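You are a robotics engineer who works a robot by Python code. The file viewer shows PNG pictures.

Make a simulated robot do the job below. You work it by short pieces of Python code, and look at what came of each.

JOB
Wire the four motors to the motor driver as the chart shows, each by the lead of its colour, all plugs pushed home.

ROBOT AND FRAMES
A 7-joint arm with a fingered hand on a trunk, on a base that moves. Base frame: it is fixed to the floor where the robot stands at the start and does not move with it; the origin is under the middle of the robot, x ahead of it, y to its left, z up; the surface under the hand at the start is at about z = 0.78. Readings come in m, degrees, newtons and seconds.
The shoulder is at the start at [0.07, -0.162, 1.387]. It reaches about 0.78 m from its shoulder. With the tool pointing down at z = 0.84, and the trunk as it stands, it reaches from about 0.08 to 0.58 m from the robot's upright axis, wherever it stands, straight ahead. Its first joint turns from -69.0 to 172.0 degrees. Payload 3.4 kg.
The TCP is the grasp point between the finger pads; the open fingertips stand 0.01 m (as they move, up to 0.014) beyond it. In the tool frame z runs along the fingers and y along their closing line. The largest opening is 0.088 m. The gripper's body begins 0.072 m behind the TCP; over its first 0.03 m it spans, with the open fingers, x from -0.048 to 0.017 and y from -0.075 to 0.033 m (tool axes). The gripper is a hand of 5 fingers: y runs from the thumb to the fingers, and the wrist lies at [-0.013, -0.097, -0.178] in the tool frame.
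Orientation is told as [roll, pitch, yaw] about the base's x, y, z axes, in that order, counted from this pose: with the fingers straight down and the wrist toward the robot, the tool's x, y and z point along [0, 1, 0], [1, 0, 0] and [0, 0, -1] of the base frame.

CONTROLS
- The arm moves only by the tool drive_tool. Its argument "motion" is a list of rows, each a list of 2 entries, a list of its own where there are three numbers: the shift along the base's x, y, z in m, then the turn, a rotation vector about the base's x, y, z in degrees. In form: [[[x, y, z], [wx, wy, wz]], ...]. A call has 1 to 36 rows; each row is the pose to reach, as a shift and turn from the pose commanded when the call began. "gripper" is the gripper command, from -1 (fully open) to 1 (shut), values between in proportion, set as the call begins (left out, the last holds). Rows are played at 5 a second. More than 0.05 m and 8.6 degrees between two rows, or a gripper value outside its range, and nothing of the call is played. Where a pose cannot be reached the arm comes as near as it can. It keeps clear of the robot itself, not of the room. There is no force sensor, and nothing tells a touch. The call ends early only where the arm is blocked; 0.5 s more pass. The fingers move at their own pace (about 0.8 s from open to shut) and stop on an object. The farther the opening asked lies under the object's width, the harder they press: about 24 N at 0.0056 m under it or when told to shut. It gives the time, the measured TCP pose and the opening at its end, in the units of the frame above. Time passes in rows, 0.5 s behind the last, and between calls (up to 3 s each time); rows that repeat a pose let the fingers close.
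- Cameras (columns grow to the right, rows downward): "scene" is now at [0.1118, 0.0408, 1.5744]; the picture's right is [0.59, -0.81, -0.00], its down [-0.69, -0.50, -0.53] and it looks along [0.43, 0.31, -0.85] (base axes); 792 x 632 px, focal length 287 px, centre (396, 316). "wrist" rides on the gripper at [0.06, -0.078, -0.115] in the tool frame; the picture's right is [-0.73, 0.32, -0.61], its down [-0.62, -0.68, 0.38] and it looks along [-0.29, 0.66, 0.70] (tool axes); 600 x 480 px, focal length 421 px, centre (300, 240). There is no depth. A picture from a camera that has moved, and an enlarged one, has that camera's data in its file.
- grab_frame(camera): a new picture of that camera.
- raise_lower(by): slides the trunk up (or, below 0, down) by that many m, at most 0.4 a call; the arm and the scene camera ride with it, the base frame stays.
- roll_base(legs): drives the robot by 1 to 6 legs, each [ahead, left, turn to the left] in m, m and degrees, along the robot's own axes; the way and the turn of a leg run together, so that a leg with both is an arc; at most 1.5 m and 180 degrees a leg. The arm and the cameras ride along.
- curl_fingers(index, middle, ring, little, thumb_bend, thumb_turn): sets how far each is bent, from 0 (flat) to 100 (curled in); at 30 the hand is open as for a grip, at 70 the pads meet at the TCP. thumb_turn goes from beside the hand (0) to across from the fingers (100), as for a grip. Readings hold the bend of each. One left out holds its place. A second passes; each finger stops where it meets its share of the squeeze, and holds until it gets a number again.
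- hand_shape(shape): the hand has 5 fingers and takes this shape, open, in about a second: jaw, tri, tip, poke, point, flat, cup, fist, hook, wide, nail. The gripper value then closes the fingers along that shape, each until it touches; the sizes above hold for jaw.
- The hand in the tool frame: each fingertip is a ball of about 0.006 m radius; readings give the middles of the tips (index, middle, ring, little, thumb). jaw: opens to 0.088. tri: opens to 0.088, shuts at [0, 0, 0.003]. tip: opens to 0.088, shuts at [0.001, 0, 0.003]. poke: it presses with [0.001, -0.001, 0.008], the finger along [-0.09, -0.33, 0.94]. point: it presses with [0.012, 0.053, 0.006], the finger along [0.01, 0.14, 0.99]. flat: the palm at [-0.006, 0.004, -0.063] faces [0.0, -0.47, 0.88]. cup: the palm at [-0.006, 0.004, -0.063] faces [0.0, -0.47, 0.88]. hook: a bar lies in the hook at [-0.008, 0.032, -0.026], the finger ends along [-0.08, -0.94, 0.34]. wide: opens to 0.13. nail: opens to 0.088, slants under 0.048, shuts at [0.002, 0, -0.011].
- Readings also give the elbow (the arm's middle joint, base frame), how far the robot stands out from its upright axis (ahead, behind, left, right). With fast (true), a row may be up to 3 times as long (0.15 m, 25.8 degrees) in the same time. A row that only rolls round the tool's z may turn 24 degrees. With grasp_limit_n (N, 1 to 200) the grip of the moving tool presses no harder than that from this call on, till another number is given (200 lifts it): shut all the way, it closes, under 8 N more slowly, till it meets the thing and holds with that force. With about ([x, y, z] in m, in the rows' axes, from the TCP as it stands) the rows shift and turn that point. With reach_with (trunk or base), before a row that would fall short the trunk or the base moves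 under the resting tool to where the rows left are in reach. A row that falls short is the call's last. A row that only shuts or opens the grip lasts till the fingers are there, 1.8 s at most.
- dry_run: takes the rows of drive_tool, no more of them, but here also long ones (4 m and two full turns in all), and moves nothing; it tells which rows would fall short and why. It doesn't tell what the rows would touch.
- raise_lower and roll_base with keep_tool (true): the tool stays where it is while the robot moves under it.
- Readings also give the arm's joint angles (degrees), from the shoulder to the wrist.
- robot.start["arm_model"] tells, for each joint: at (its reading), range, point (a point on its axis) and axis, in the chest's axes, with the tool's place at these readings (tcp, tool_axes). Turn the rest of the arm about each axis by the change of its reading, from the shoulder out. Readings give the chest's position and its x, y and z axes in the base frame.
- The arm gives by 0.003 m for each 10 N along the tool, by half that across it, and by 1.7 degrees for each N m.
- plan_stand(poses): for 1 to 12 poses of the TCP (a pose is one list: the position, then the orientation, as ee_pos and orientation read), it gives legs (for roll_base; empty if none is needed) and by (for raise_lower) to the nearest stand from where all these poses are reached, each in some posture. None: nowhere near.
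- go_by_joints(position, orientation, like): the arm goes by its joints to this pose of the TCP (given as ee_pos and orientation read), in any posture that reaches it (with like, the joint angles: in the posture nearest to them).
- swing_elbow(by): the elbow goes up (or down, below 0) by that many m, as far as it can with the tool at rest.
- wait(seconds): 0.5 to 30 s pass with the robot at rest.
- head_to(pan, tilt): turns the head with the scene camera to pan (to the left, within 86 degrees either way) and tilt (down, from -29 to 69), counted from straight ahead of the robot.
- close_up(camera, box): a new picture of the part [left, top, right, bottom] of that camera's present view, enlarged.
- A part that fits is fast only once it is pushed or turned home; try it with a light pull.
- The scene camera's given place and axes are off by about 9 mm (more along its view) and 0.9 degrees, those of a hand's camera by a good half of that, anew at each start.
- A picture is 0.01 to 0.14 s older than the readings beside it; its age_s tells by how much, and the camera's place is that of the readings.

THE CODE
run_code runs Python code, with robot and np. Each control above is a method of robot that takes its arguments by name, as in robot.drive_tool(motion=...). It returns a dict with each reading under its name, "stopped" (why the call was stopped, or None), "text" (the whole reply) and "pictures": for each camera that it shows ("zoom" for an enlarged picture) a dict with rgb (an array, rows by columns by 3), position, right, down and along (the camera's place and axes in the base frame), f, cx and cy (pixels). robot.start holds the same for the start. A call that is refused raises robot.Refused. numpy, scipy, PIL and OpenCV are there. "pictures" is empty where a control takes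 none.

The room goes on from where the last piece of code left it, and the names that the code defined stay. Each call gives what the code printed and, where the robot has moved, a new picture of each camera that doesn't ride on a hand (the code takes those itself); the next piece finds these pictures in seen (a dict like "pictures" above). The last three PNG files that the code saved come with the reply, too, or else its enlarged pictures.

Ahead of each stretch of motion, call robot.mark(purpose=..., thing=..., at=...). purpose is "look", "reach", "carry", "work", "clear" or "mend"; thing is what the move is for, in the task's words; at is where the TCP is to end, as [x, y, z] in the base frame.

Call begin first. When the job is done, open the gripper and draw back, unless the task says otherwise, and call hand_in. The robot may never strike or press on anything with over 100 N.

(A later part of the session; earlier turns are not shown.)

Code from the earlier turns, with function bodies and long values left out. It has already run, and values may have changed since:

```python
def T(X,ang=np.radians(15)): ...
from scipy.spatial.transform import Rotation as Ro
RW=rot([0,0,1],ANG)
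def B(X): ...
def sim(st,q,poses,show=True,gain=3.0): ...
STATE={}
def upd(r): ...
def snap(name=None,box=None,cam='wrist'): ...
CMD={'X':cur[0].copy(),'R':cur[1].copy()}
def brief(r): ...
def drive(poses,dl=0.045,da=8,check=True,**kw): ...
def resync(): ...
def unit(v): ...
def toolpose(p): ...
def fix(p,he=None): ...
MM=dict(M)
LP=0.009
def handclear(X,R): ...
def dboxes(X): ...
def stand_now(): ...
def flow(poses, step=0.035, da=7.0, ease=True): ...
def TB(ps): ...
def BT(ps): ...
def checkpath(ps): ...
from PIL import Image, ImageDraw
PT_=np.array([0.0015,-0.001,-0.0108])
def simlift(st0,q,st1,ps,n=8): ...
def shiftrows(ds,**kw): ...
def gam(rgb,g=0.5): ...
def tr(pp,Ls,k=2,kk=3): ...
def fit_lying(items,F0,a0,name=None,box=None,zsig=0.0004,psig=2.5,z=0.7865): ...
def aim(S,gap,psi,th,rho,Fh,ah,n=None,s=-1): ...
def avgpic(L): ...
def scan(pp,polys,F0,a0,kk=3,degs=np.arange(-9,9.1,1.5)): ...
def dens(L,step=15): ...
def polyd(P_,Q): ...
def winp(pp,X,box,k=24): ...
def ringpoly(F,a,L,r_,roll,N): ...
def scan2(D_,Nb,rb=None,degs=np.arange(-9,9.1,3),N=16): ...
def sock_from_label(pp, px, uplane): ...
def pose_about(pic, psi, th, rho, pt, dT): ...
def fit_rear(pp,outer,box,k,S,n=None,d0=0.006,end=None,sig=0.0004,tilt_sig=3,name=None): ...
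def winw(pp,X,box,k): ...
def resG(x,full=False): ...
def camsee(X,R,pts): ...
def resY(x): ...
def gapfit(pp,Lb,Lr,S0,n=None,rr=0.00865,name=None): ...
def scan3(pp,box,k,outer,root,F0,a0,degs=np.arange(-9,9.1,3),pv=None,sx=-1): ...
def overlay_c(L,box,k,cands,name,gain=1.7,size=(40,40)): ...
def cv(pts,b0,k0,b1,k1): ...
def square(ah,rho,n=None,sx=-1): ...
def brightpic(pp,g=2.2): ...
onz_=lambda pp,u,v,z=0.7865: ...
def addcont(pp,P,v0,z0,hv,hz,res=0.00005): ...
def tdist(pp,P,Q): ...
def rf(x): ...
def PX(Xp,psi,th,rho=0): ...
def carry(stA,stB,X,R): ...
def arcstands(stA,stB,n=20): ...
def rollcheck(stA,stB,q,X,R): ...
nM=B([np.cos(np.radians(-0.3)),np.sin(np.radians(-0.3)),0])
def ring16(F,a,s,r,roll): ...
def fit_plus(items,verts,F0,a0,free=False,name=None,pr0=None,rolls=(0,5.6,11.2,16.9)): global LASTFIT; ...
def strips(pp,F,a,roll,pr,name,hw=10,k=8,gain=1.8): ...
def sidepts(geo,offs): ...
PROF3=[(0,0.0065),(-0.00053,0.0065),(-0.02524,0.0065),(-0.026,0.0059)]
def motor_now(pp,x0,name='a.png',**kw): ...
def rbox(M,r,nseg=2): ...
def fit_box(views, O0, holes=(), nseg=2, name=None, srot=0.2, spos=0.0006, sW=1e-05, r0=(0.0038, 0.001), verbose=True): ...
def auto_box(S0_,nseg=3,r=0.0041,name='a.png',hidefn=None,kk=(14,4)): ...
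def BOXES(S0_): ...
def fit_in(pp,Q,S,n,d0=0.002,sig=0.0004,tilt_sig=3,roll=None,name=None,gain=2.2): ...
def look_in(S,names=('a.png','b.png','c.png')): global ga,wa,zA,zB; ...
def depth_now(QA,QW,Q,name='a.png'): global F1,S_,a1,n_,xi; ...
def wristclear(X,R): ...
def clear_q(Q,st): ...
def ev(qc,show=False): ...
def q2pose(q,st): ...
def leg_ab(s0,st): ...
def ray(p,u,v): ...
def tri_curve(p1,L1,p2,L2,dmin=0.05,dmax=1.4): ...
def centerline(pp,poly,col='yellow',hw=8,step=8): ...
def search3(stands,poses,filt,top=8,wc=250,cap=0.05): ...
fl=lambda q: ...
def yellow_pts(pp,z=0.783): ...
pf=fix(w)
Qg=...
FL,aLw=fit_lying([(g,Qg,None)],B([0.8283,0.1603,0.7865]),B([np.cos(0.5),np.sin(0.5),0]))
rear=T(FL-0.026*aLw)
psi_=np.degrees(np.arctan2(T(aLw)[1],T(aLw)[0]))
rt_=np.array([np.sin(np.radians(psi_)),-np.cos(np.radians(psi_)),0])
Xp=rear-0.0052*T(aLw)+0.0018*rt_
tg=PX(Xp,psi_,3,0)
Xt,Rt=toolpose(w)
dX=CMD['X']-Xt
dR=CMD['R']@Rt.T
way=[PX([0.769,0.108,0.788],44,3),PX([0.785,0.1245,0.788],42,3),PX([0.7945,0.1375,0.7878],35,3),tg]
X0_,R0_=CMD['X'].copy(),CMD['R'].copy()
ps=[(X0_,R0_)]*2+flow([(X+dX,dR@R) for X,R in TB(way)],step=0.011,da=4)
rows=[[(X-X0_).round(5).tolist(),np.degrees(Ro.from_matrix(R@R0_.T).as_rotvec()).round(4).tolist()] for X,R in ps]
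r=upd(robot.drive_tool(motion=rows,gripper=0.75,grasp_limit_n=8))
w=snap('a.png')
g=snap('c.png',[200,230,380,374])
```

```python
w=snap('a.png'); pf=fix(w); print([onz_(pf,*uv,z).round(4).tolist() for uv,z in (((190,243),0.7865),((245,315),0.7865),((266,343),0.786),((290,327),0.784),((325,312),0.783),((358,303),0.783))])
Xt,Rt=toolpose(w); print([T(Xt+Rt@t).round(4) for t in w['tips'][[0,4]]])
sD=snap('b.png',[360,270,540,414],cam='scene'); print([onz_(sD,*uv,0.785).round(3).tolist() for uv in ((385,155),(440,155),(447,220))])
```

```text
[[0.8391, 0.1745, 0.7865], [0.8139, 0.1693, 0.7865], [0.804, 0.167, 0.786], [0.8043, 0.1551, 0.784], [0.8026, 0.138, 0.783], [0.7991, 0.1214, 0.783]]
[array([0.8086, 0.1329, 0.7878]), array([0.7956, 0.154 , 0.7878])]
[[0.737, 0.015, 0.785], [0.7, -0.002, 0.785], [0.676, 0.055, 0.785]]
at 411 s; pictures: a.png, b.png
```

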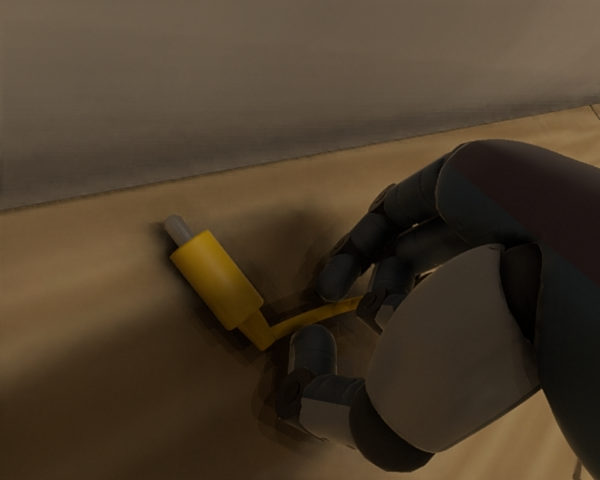

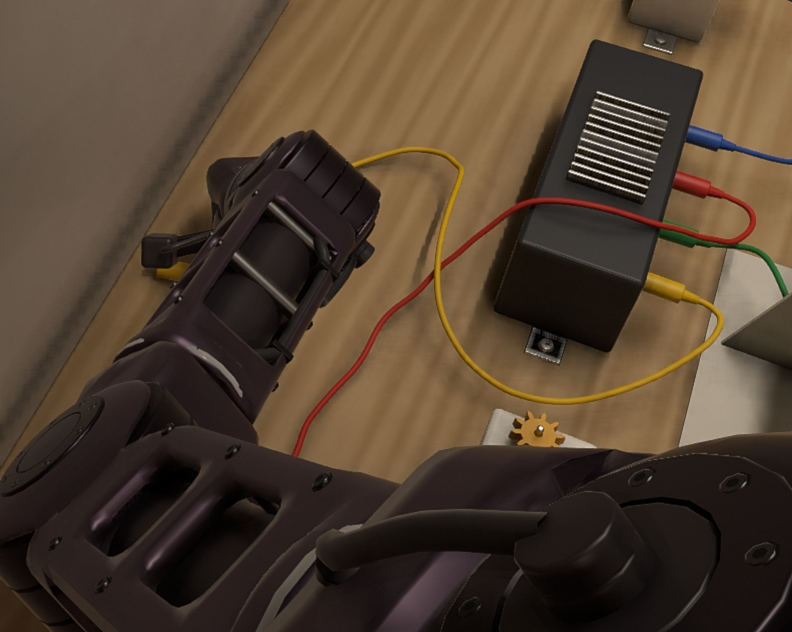

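```python
s0=stand_now(); qn=STATE['joint angles']; cur=(T(CMD['X']),RW.T@CMD['R'])
for zc in (1.283,1.26,1.24,1.22):
    st1=(s0[0],s0[1],s0[2],zc); q1=simlift(s0,qn,st1,cur)
    _=sim(st1,q1,[PX([0.804,0.143,0.7872],64,3),PX([0.788,0.10,0.7868],64,3),PX([0.796,0.128,0.7868],66,3)],gain=0)
```

```text
lift -> [ 37.   7.  86.  61. -10. -47. -44.] mar 30 err 0.0
   [0.8045 0.1417 0.7763] [ 33.  20.  78.  45.   9. -60. -72.] mar 21 clear 0.079 err 0.0 elbow [0.67 0.41 1.05]
   [0.7885 0.0987 0.7759] [ 37.  41.  78.   6.  11. -43. -78.] mar 4 clear 0.068 err 0.0063 elbow [0.62 0.32 1.12]
   [0.7965 0.1267 0.7759] [ 27. 147.  73.   2.  24.  81. -66.] mar 0 clear 0.218 err 1.7336 elbow [0.4  0.47 1.53]
lift -> [ 38.   5.  85.  68. -11. -52. -44.] mar 28 err 0.0
   [0.8045 0.1417 0.7763] [ 34.  17.  78.  53.   7. -66. -71.] mar 15 clear 0.079 err 0.0 elbow [0.68 0.42 1.03]
   [0.7885 0.0987 0.7759] [ 36.  31.  78.  30.   8. -58. -74.] mar 18 clear 0.067 err 0.0 elbow [0.65 0.36 1.06]
   [0.7965 0.1267 0.7759] [ 34.  22.  78.  46.   8. -65. -73.] mar 16 clear 0.077 err 0.0 elbow [0.67 0.39 1.04]
lift -> [ 40.   4.  84.  72. -12. -56. -44.] mar 25 err 0.0
   [0.8045 0.1417 0.7763] [ 35.  16.  78.  59.   5. -71. -70.] mar 10 clear 0.079 err 0.0 elbow [0.69 0.42 1.01]
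   [0.7885 0.0987 0.7759] [ 36.  28.  78.  41.   6. -64. -72.] mar 13 clear 0.067 err 0.0 elbow [0.66 0.37 1.03]
   [0.7965 0.1267 0.7759] [ 35.  20.  78.  53.   6. -70. -72.] mar 11 clear 0.077 err 0.0 elbow [0.68 0.4  1.01]
lift -> [ 41.   3.  84.  77. -13. -60. -44.] mar 21 err 0.0
   [0.8045 0.1417 0.7763] [ 36.  15.  78.  64.   3. -75. -69.] mar 6 clear 0.079 err 0.0 elbow [0.69 0.42 0.99]
   [0.7885 0.0987 0.7759] [ 37.  26.  78.  48.   4. -70. -71.] mar 8 clear 0.067 err 0.0 elbow [0.67 0.38 1.01]
   [0.7965 0.1267 0.7759] [ 36.  19.  78.  58.   5. -75. -71.] mar 6 clear 0.077 err 0.0 elbow [0.68 0.4  1.  ]
at 411 s; pictures: none, as the robot has not moved
```

```python
robot.mark(purpose='mend',thing='yellow lead, drawing its plug into line with the cord',at=B([0.7885,0.0987,0.776]).tolist())
Xk=CMD['X'].copy()
r=upd(robot.raise_lower(by=-0.024,keep_tool=True)); brief(r); resync()
ps=flow(TB([PX([0.804,0.1425,0.7874],62,3)]),step=0.01,da=7); r=drive(ps,dl=0.049,da=8.5)
wq1=snap()
r=shiftrows([[0,0,-0.0008]],gripper=1,grasp_limit_n=8); r=shiftrows([[0,0,0]]) if STATE['gripper_width']>0.002 else r
wq2=snap()
ps=flow(TB([PX([0.788,0.10,0.7868],64,3)]),step=0.008,da=3); r=drive(ps,dl=0.049,da=8.5)
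snap(); w=snap(); g=snap(None,[150,170,400,370]); print(w['tips'][[0,4]])
Image.fromarray(np.vstack([np.hstack([wq1['rgb'],wq2['rgb']]),np.hstack([w['rgb'],g['rgb']])])).point(lambda v:min(255,int(255*(v/255)**0.7))).save('a.png')
```

```text
t 411.8 stopped None tcp(T) [0.8018 0.1419 0.7773] ori [2.9, -0.5, -43.5] w 0.0122 q [39.0, 3.6, 86.3, 69.5, -10.8, -51.6, -45.9]
   elbow(T) [0.7239 0.4709 1.0254] base [0.3214, 0.8598, -1.3] chest z 1.261 bend [73.0, 93.0, 95.0, 96.0, 50.0, 100.0]
t 413.8 stopped None tcp(T) [0.8042 0.1413 0.7757] ori [2.8, 0.3, -13.2] w 0.0122 q [33.6, 14.7, 77.8, 57.3, 5.2, -66.3, -68.8]
   elbow(T) [0.6823 0.4247 1.0226] base [0.3214, 0.8598, -1.3] chest z 1.261 bend [73.0, 93.0, 95.0, 96.0, 50.0, 100.0]
t 414.9 stopped None tcp(T) [0.8045 0.1412 0.7764] ori [2.7, 0.3, -13.3] w 0.0002 q [33.7, 14.7, 77.8, 57.1, 5.3, -66.1, -68.7]
   elbow(T) [0.6823 0.4247 1.0226] base [0.3214, 0.8598, -1.3] chest z 1.261 bend [75.0, 93.0, 95.0, 96.0, 53.0, 100.0]
t 417.6 stopped None tcp(T) [0.7884 0.0988 0.7745] ori [2.8, 0.2, -11.4] w 0.0002 q [35.6, 27.3, 78.5, 37.5, 6.7, -60.5, -73.1]
   elbow(T) [0.657  0.3656 1.0498] base [0.3214, 0.8598, -1.3] chest z 1.26 bend [75.0, 100.0, 100.0, 100.0, 53.0, 100.0]
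[[ 0.0032  0.0047 -0.0097]
 [ 0.0031 -0.0064 -0.0113]]
at 418 s; pictures: scene, a.png
```

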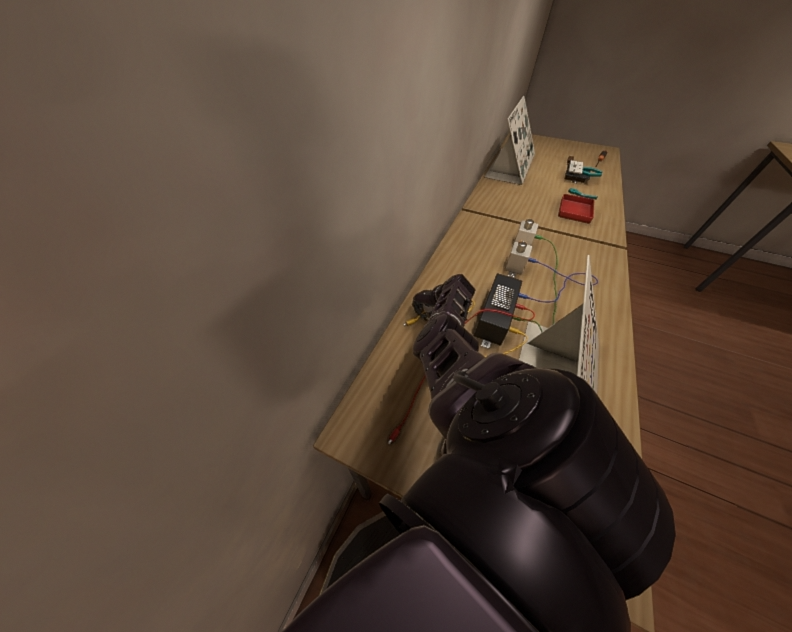

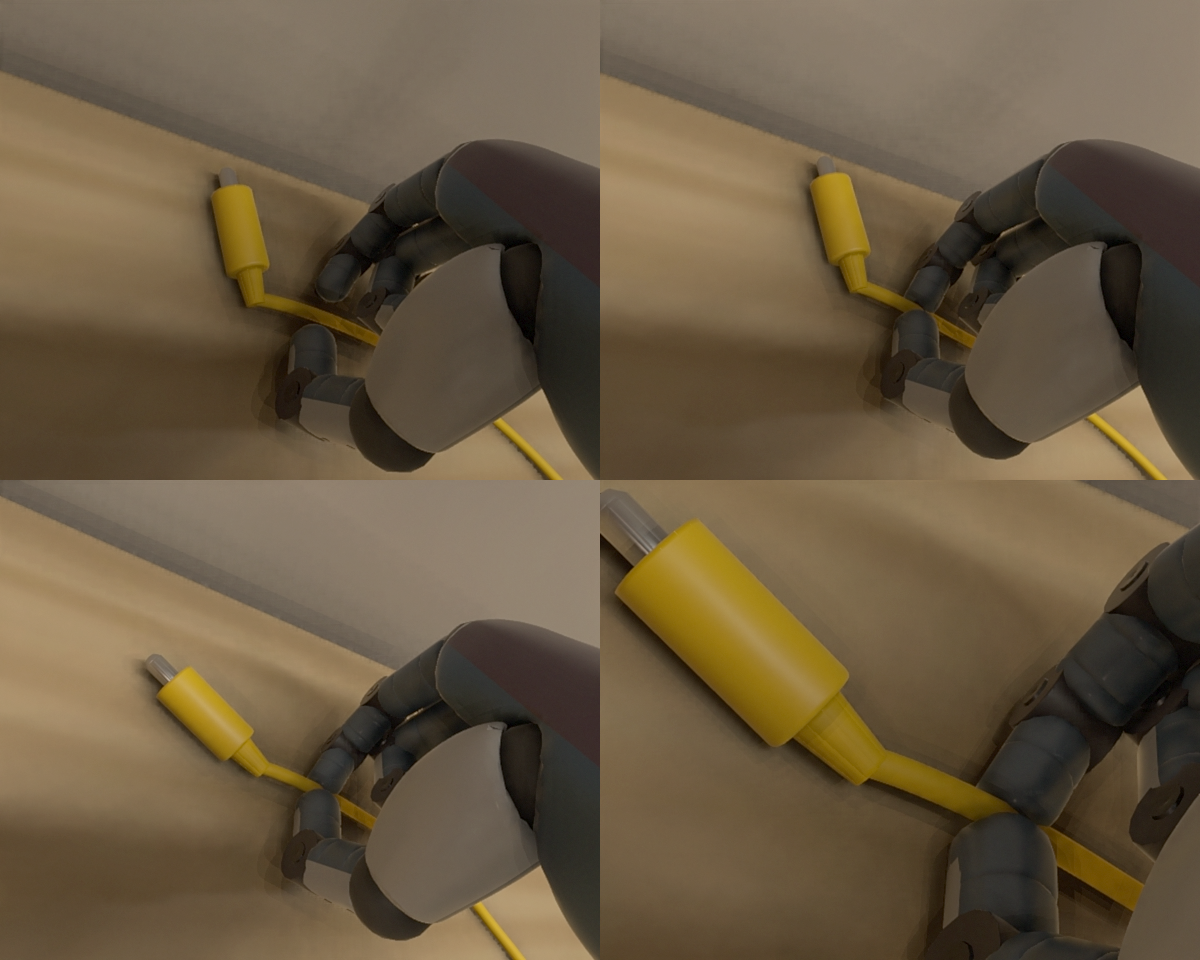

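```python
Qg=tr(g,[[(103,45),(243,180)],[(20,120),(160,256)],[(17,110),(35,85)],[(75,48),(95,39)],[(248,188),(246,205)],[(172,267),(190,264)]],k=1,kk=3)
pf=fix(w); F0_=B(onz_(pf,174,201)); r0_=B(onz_(pf,238,262))
FL,aLw=fit_lying([(g,Qg,None)],F0_,unit(F0_-r0_),'c.png')
rear=T(FL-0.026*aLw); psi_=np.degrees(np.arctan2(T(aLw)[1],T(aLw)[0])); rt_=np.array([np.sin(np.radians(psi_)),-np.cos(np.radians(psi_)),0])
Xp=rear-0.0052*T(aLw); Xp[2]=0.7868; tg=PX(Xp,psi_+2,3,0); print(Xp,psi_,handclear(*tg),T(toolpose(w)[0]+toolpose(w)[1]@PT_))
robot.mark(purpose='reach',thing='yellow lead, left plug',at=B(tg[0]).tolist())
Xt,Rt=toolpose(w); dX=CMD['X']-Xt; dX[2]=0.0005; dR=CMD['R']@Rt.T
p0=T(Xt+Rt@PT_); way=[PX(0.5*(p0+Xp)+[-0.0005,0.0005,0.002],0.5*(64+psi_),3),tg]
X0_,R0_=CMD['X'].copy(),CMD['R'].copy()
ps=[(X0_,R0_)]*2+flow([(X+dX,dR@R) for X,R in TB(way)],step=0.009,da=4); checkpath(ps)
rows=[[(X-X0_).round(5).tolist(),np.degrees(Ro.from_matrix(R@R0_.T).as_rotvec()).round(4).tolist()] for X,R in ps]
r=upd(robot.drive_tool(motion=rows,gripper=0.66,grasp_limit_n=8)); brief(r); CMD['X'],CMD['R']=ps[-1]
snap(); w=snap('a.png'); g=snap('b.png',[200,230,380,374]); print(T(toolpose(w)[0]),w['tips'][[0,4]])
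```

```text
cost 9.4 F [0.8139 0.1536 0.7861] rear [0.7982 0.1329 0.7869] psi 52.8 pitch -1.7
[0.795  0.1288 0.7868] 52.81881515938171 {'cam': 87, 'bar': 109, 'little': 17, 'palm': 38, 'fing': 6} [0.788  0.1003 0.7855]
8 rows; end q [ 34.  17.  80.  54.   4. -62. -65.] margin 19 armclear 0.067 err 0.0000 {'cam': 88, 'bar': 109, 'little': 17, 'palm': 38, 'fing': 6}
t 420.3 stopped None tcp(T) [0.7946 0.1277 0.7755] ori [3.1, 0.0, -19.9] w 0.0162 q [34.1, 15.2, 79.6, 57.3, 3.6, -63.5, -64.4]
   elbow(T) [0.6831 0.4171 1.0218] base [0.3214, 0.8598, -1.3] chest z 1.26 bend [72.0, 93.0, 95.0, 96.0, 50.0, 100.0]
[0.7942 0.1275 0.7756] [[ 0.0017  0.013  -0.0117]
 [ 0.0013 -0.0161 -0.0117]]
at 421 s; pictures: scene, c.png, a.png, b.png
```

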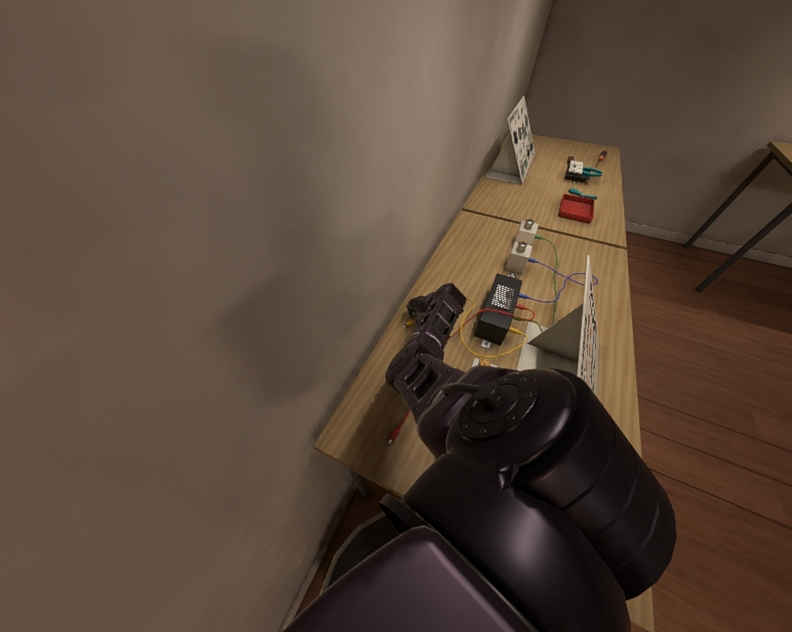

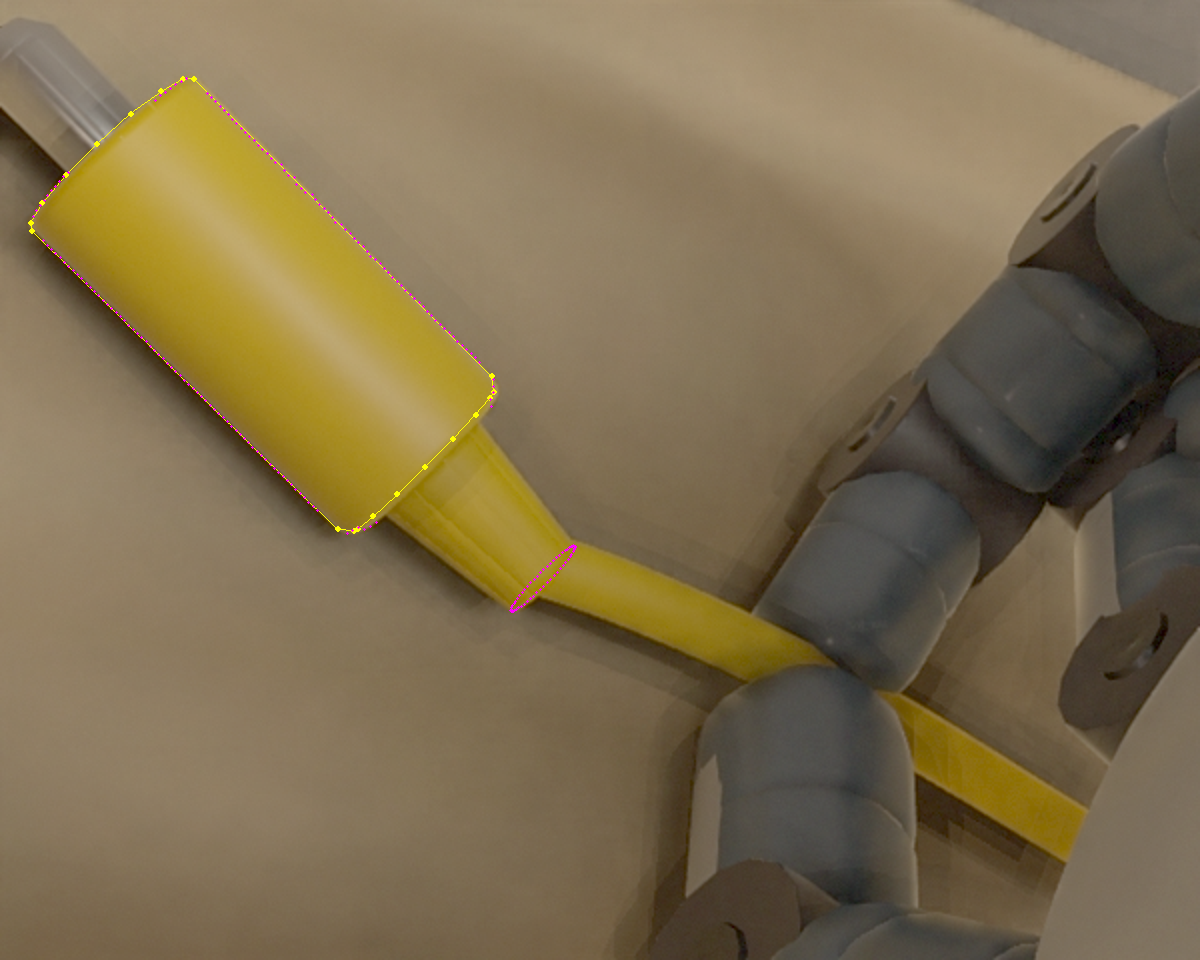

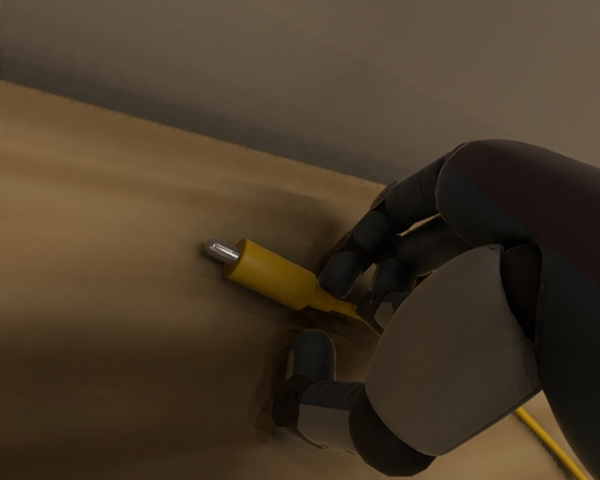

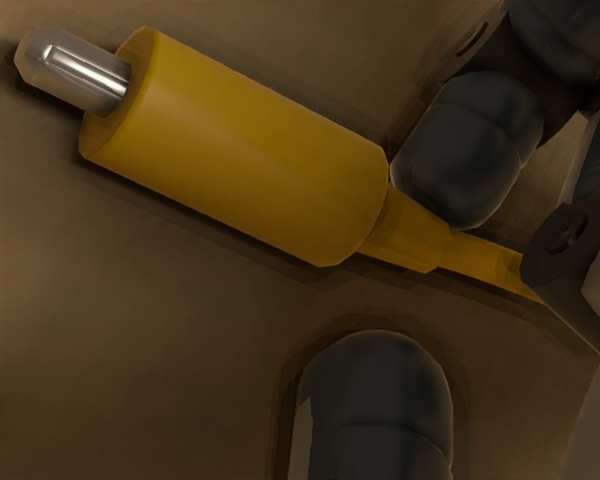

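```python
g=avgpic([snap(None,[200,230,380,374]) for i in range(3)])
Qg=tr(g,[[(158,30),(372,143)],[(88,161),(310,262)],[(79,146),(86,114)],[(116,52),(138,29)],[(384,152),(389,178)],[(322,266),(336,265)],[(342,262),(356,251)]],k=1,kk=3)
pf=fix(w); F0_=B(onz_(pf,236,258)); r0_=B(onz_(pf,307,293))
FL,aLw=fit_lying([(g,Qg,None)],F0_,unit(F0_-r0_),'c.png')
Xt,Rt=toolpose(g); l_=np.cross([0,0,1],aLw)
print([(1e3*np.array([d@aLw,d@l_,d[2]])).round(1) for d in [Xt+Rt@g['tips'][i]-(FL-0.026*aLw) for i in (0,4)]+[Xt+Rt@PT_-(FL-0.026*aLw)]])
print('rear in tool',(Rt.T@(FL-0.026*aLw-Xt)*1e3).round(1),'front',(Rt.T@(FL-Xt)*1e3).round(1))
```

```text
cost 5.7 F [0.8119 0.1599 0.7871] rear [0.8021 0.1358 0.7868] psi 67.8 pitch 0.6
[array([-12.5,  -8.8,   0.5]), array([-6.5, 19.7,  0.5]), array([-9.6,  4.9, -0.4])]
rear in tool [ 11.9   1.7 -10.6] front [37.2 -4.1 -9.5]
at 421 s; pictures: c.png
```

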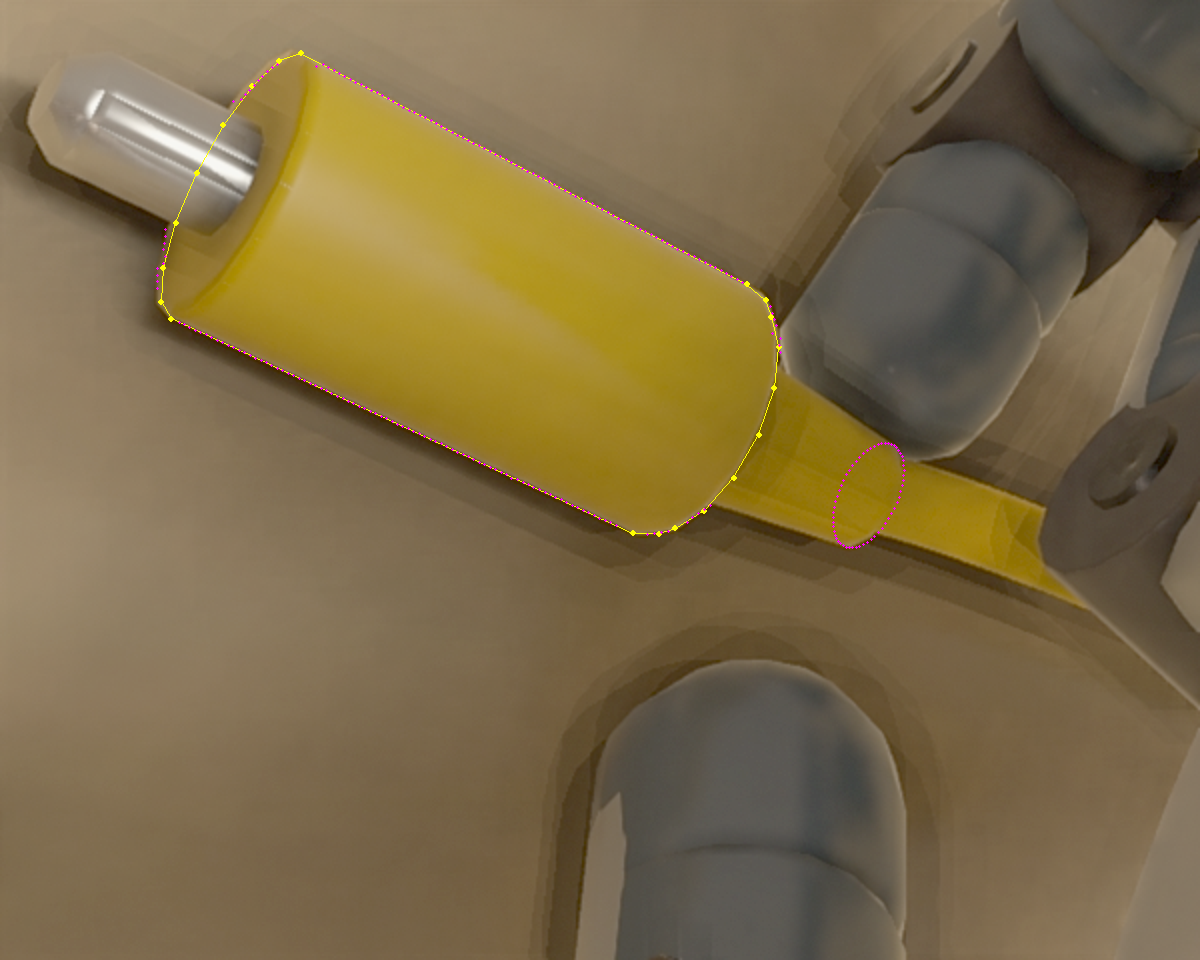

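```python
rear=T(FL-0.026*aLw); Xp=rear-0.005*T(aLw)+0.001*T(l_); Xp[2]=0.7865; tg=PX(Xp,64.5,3,0)
Xt,Rt=toolpose(g); dX=CMD['X']-Xt; dX[2]=0; dR=CMD['R']@Rt.T
r=drive([(X+dX,dR@R) for X,R in TB([tg])],dl=0.003,da=3.6)
wq1=snap(None,[200,230,380,374])
r=shiftrows([[0,0,-0.0005]]*6,gripper=1,grasp_limit_n=5)
snap(); w=snap(); g=snap(None,[200,230,380,374]); print(T(toolpose(w)[0]),w['tips'][[0,4]])
Image.fromarray(np.hstack([wq1['rgb'],g['rgb']])).point(lambda v:min(255,int(255*(v/255)**0.6))).save('a.png')
```

```text
t 421.6 stopped None tcp(T) [0.8002 0.1295 0.7754] ori [2.8, 0.1, -10.6] w 0.0163 q [33.7, 18.5, 77.2, 51.8, 7.1, -66.2, -71.2]
   elbow(T) [0.6739 0.4074 1.0272] base [0.3214, 0.8598, -1.3] chest z 1.26 bend [72.0, 93.0, 95.0, 96.0, 50.0, 100.0]
t 423.5 stopped None tcp(T) [0.8004 0.1295 0.7754] ori [3.0, 0.0, -10.7] w 0.0036 q [33.7, 18.6, 77.2, 51.8, 7.1, -66.2, -71.2]
   elbow(T) [0.6739 0.4074 1.0272] base [0.3214, 0.8598, -1.3] chest z 1.26 bend [75.0, 99.0, 100.0, 100.0, 50.0, 100.0]
[0.8005 0.1299 0.7752] [[ 0.0026  0.0058 -0.0105]
 [ 0.0024 -0.0085 -0.012 ]]
at 424 s; pictures: scene, a.png
```

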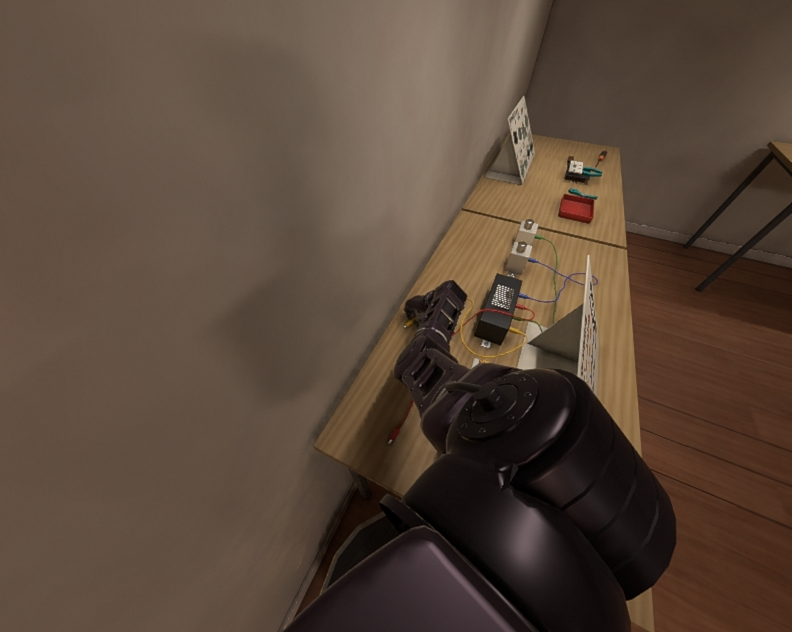

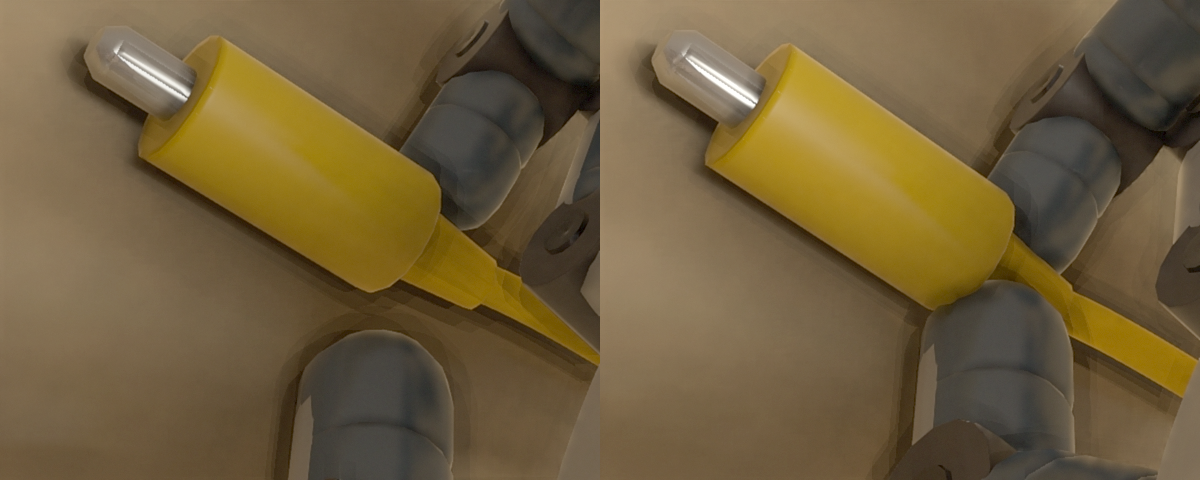

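```python
SS=B([0.542,0.261,0.825])
robot.mark(purpose='carry',thing='yellow lead, left plug, to the SHOULDER motor',at=B([0.50,0.26,0.815]).tolist())
r=shiftrows([[0,0,0.008],[0,0,0.016]])
wq1=snap(None,[200,230,380,374])
r=upd(robot.raise_lower(by=0.15)); brief(r); resync()
snap(); w=snap('b.png'); g=snap(None,[200,230,380,374]); print(w['tips'][[0,4]])
Image.fromarray(np.hstack([wq1['rgb'],g['rgb']])).point(lambda v:min(255,int(255*(v/255)**0.6))).save('a.png'); sD=snap('c.png',[370,290,550,434],cam='scene')
```

```text
t 424.2 stopped None tcp(T) [0.8016 0.1299 0.7904] ori [2.8, 0.0, -10.7] w 0.0036 q [34.1, 17.4, 76.4, 56.5, 6.5, -69.7, -69.8]
   elbow(T) [0.6758 0.4129 1.0256] base [0.3214, 0.8598, -1.3] chest z 1.26 bend [75.0, 99.0, 100.0, 100.0, 50.0, 100.0]
t 426.6 stopped None tcp(T) [0.8005 0.13   0.942 ] ori [3.0, 0.0, -10.6] w 0.0036 q [35.0, 17.1, 77.9, 57.0, 5.1, -70.3, -70.8]
   elbow(T) [0.6809 0.4143 1.1763] base [0.3214, 0.8598, -1.3] chest z 1.4078 bend [75.0, 99.0, 100.0, 100.0, 50.0, 100.0]
[[ 0.0026  0.0058 -0.0105]
 [ 0.0024 -0.0085 -0.012 ]]
at 427 s; pictures: scene, b.png, a.png, c.png
```

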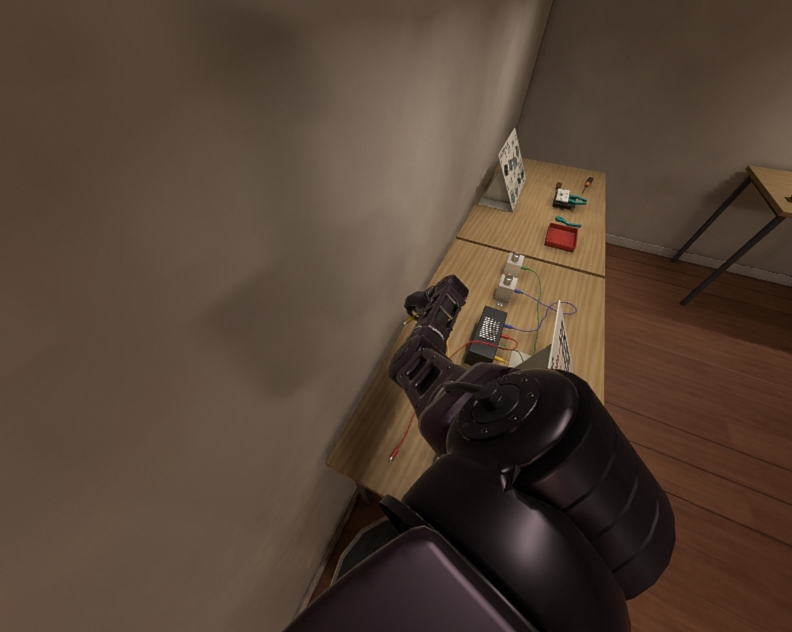

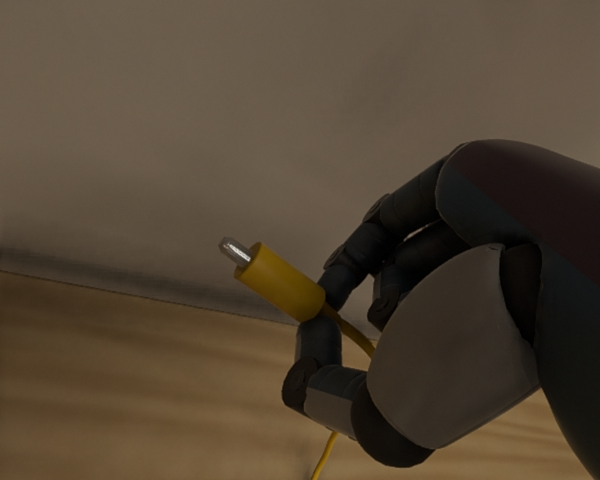

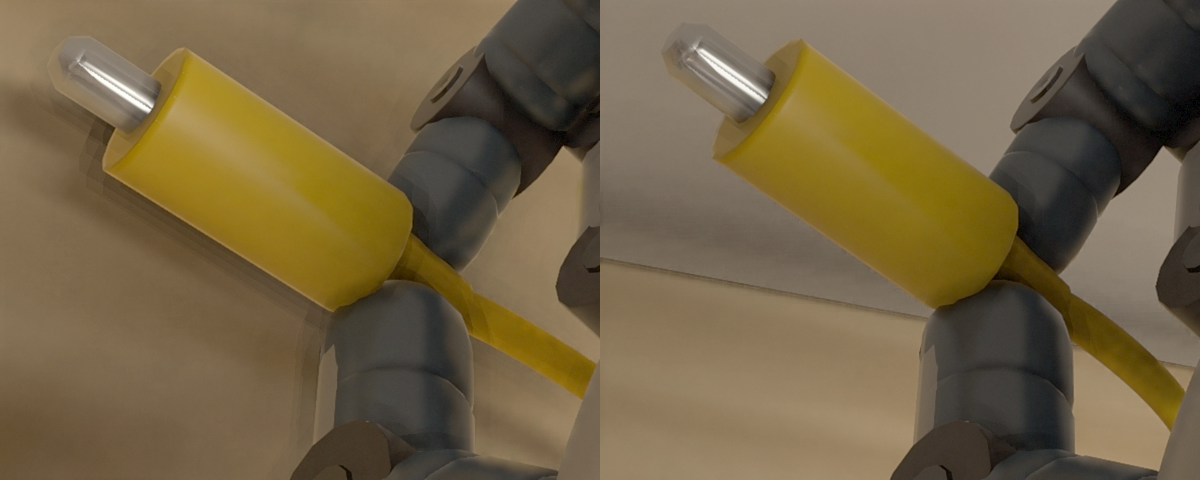

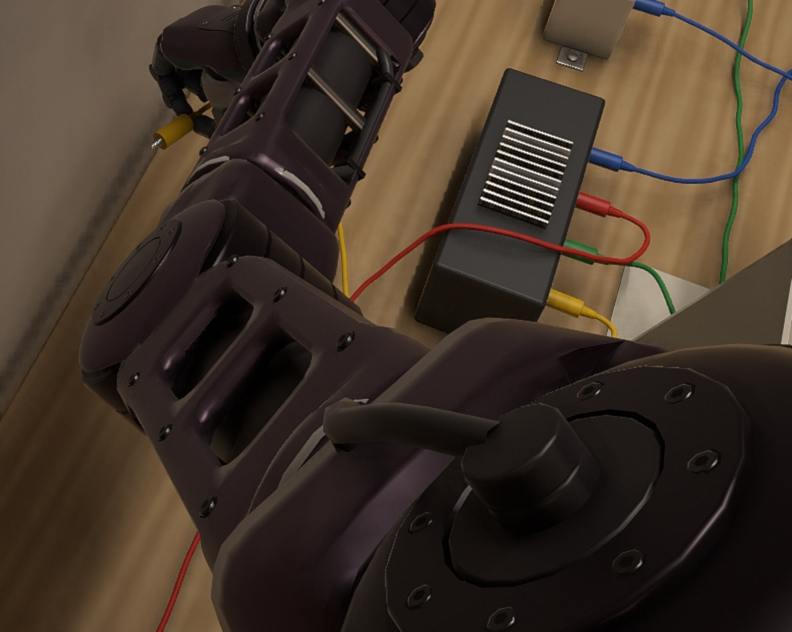

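```python
g=avgpic([snap(None,[200,230,380,374]) for i in range(4)])
Qg=tr(g,[[(209,44),(408,192)],[(120,163),(322,303)],[(114,152),(123,122)],[(166,60),(196,42)],[(418,204),(418,230)],[(334,308),(352,303)]],k=1,kk=3)
Fh,ah=fit_plus([(g,Qg)],[],np.array([0.034,-0.002,-0.012]),unit(np.array([1,0.0,-0.05])),pr0=PROF3,name='c.png')
rho=-15; psi,th=square(ah,rho,nM,1); print(psi,th)
def plan_sh(rho):
    psi,th=square(ah,rho,nM,1); A_=BT([aim(SS,0.013,psi,th,rho,Fh,ah,nM,1)])[0]; E_=BT([aim(SS,-0.012,psi,th,rho,Fh,ah,nM,1)])[0]
    way=[PX([0.72,0.155,0.94],38,0,-2),PX([0.61,0.175,0.89],psi+10,min(th,-4),rho*0.7),PX([0.515,0.195,0.855],psi,min(th,-7),rho),(A_[0]+[0.002,-0.02,0.008],A_[1]),A_]
    return way,E_
for rho in (-10,-15,-20):
    way,E_=plan_sh(rho); ps=flow(TB(way),step=0.022,da=5); checkpath(ps); o=sim(stand_now(),STATE['joint angles'],BT(ps)+[E_],show=False,gain=3); print(rho,o[0].round(),np.round(o[1],3),handclear(*way[-1]),handclear(*E_))
```

```text
cost 7.2 F [ 34.   -2.6 -10.5] yaw/pitch [-2.7  2. ] tip [ 43.   -3.  -10.2] pinch [  3.   -1.2 -11.6] []
-3.068726309013248 1.280606806854234
25 rows; end q [ 14.   1. 114.  78.   5. -52. -42.] margin 11 armclear -0.004 err 0.0000 {'cam': 49, 'bar': 63, 'little': 53, 'palm': 0, 'fing': 18}
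-10 [ 14.  -2. 107.  79.   4. -51. -35.] [11.294 -0.004  0.   ] {'cam': 49, 'bar': 63, 'little': 53, 'palm': 0, 'fing': 26} {'cam': 47, 'bar': 54, 'little': 52, 'palm': 20, 'fing': 23}
26 rows; end q [ 16.   4. 115.  76.  -1. -57. -40.] margin 11 armclear 0.004 err 0.0000 {'cam': 51, 'bar': 64, 'little': 52, 'palm': 7, 'fing': 21}
-15 [ 16.   1. 109.  77.  -2. -56. -34.] [11.352  0.004  0.   ] {'cam': 51, 'bar': 64, 'little': 52, 'palm': 7, 'fing': 28} {'cam': 49, 'bar': 56, 'little': 52, 'palm': 21, 'fing': 23}
26 rows; end q [ 17.   7. 115.  74.  -7. -60. -38.] margin 11 armclear 0.005 err 0.0000 {'cam': 52, 'bar': 65, 'little': 51, 'palm': 16, 'fing': 23}
-20 [ 17.   4. 110.  75.  -8. -60. -33.] [11.418  0.005  0.   ] {'cam': 52, 'bar': 65, 'little': 51, 'palm': 16, 'fing': 30} {'cam': 51, 'bar': 58, 'little': 51, 'palm': 22, 'fing': 23}
at 427 s; pictures: c.png
```

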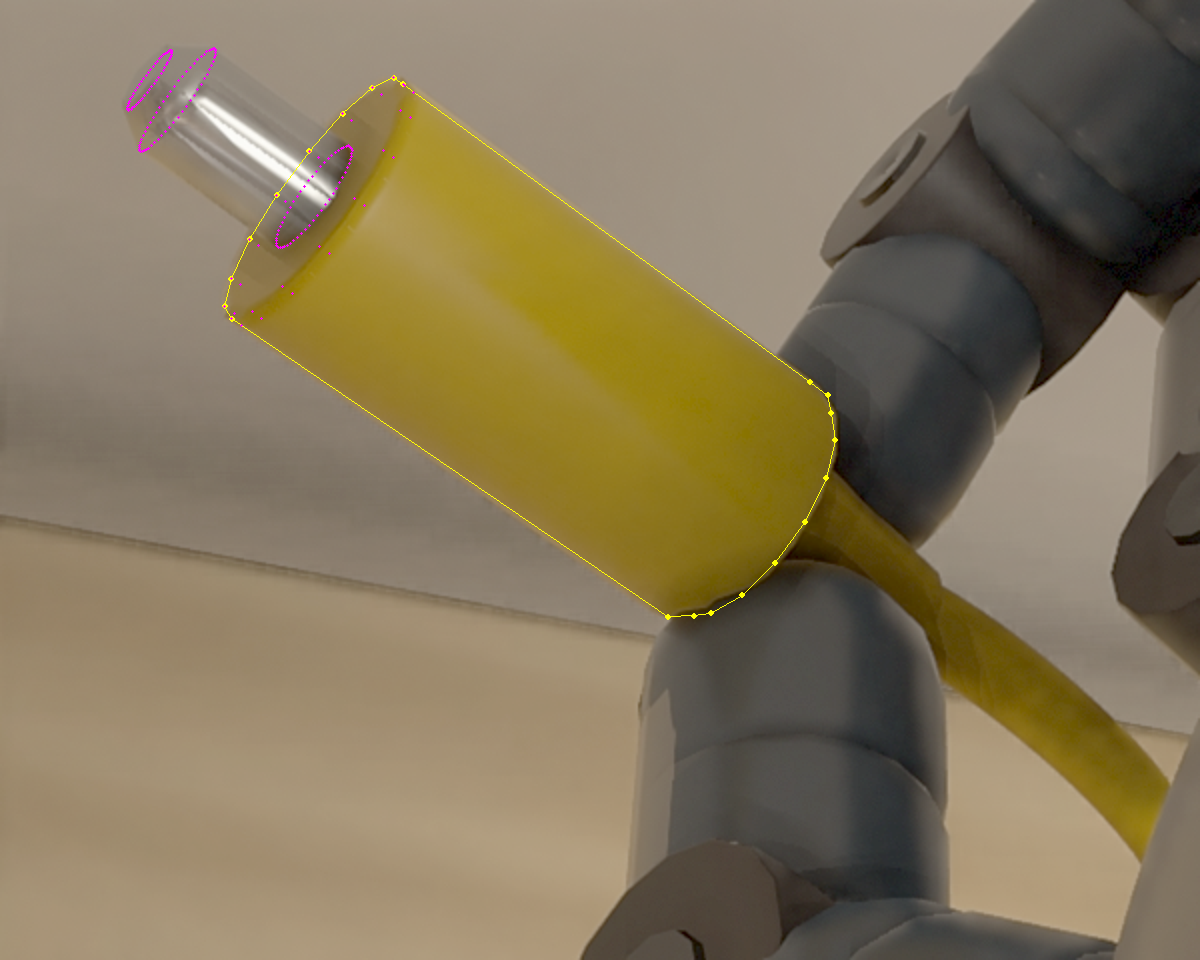

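```python
rho=-18; psi,th=square(ah,rho,nM,1)
way=[PX([0.72,0.155,0.94],38,0,-2),PX([0.585,0.178,0.885],psi+8,-4,-14)]
ps=flow(TB(way),step=0.02,da=4.5); checkpath(ps); r=drive(ps,dl=0.049,da=8.5)
snap(); w=snap('a.png'); g=snap('b.png',[200,230,380,374]); print(w['tips'][[0,4]])
```

```text
18 rows; end q [ 28.   8. 102.  77. -21. -58. -34.] margin 11 armclear 0.087 err 0.0000 {'cam': 97, 'bar': 119, 'little': 63, 'palm': 40, 'fing': 35}
t 431.1 stopped None tcp(T) [0.5826 0.18   0.8752] ori [-4.3, 14.0, -69.9] w 0.0036 q [28.4, 6.8, 101.4, 78.2, -20.3, -58.4, -34.3]
   elbow(T) [0.6711 0.4692 1.1382] base [0.3214, 0.8598, -1.3] chest z 1.4097 bend [75.0, 99.0, 100.0, 100.0, 50.0, 100.0]
[[ 0.0026  0.0058 -0.0105]
 [ 0.0024 -0.0085 -0.012 ]]
at 431 s; pictures: scene, a.png, b.png
```

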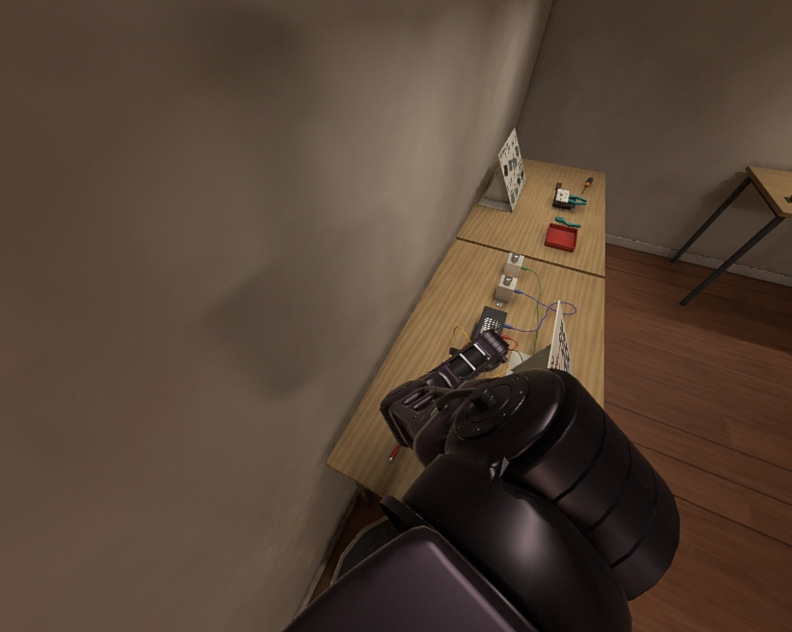

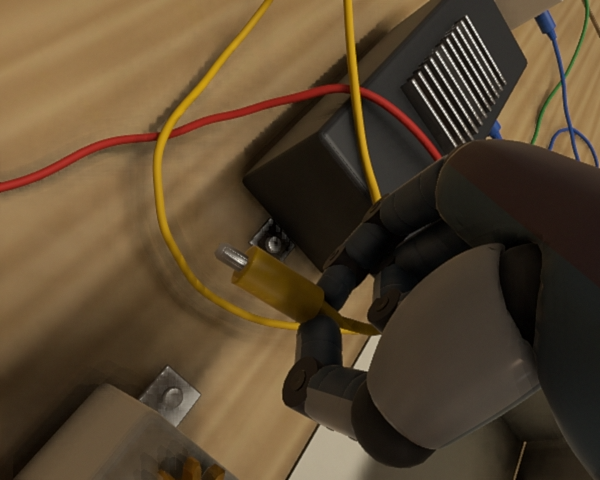

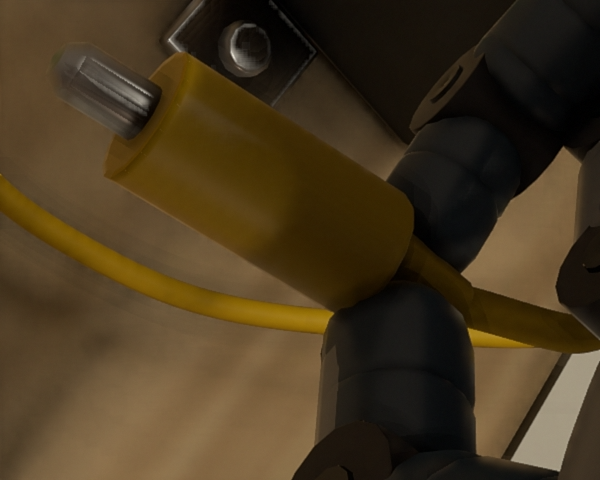

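```python
pf=fix(w); print('screw',onz_(pf,174,397,0.7852).round(4),'expected',0.542+0.03,0.261-MM['sv'],'plate edge',onz_(pf,300,456,0.783).round(4),onz_(pf,366,342,0.783).round(4))
g=avgpic([snap(None,[200,230,380,374]) for i in range(4)])
Qg=tr(g,[[(196,57),(402,192)],[(112,180),(322,305)],[(106,168),(115,138)],[(152,76),(182,54)],[(413,204),(413,230)],[(334,310),(352,305)]],k=1,kk=3)
Fh,ah=fit_plus([(g,Qg)],[],Fh,ah,pr0=PROF3,name='c.png'); psi,th=square(ah,rho,nM,1); print(psi,th)
for th1 in (-4,-2,th):
    A_=BT([aim(SS,0.012,psi,th1,rho,Fh,ah,nM,1)])[0]
    way=[PX([0.52,0.19,0.86],psi,-7,rho),(A_[0]+[0.003,-0.03,0.012],PX([0,0,0],psi,min(th1,-5),rho)[1]),A_]
    ps=flow(TB(way),step=0.016,da=4); checkpath(ps); o=sim(stand_now(),STATE['joint angles'],BT(ps),show=False,gain=4); print(o[0].round(),np.round(o[1],3))
    tipd=[float(dboxes(X+R@(Fh+LP*ah))) for X,R in BT(ps)]; print('pin',round(min(tipd),4))
```

```text
screw [0.5735 0.2164 0.7852] expected 0.5720000000000001 0.21351252072110852 plate edge [0.492  0.1981 0.783 ] [0.491  0.1177 0.783 ]
cost 6.3 F [ 34.  -5. -11.] yaw/pitch [-6.8  1. ] tip [ 43.   -6.1 -10.9] pinch [  3.3  -1.3 -11.6] []
-7.446792827685991 -1.1808844796961657
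14 rows; end q [ 18.   4. 114.  76. -12. -55. -33.] margin 23 armclear 0.020 err 0.0000 {'cam': 46, 'bar': 57, 'little': 56, 'palm': 23, 'fing': 24}
[ 16.   4. 110.  76. -11. -56. -30.] [23.072  0.02   0.   ]
pin 0.0125
14 rows; end q [ 18.   5. 114.  75. -10. -56. -34.] margin 23 armclear 0.016 err 0.0000 {'cam': 47, 'bar': 59, 'little': 54, 'palm': 20, 'fing': 24}
[ 16.   4. 111.  75.  -9. -56. -30.] [23.061  0.016  0.   ]
pin 0.0121
14 rows; end q [ 18.   5. 115.  75.  -9. -56. -34.] margin 23 armclear 0.014 err 0.0000 {'cam': 48, 'bar': 59, 'little': 53, 'palm': 18, 'fing': 24}
[ 15.   4. 111.  75.  -8. -56. -31.] [23.056  0.014  0.   ]
pin 0.0119
at 431 s; pictures: c.png
```

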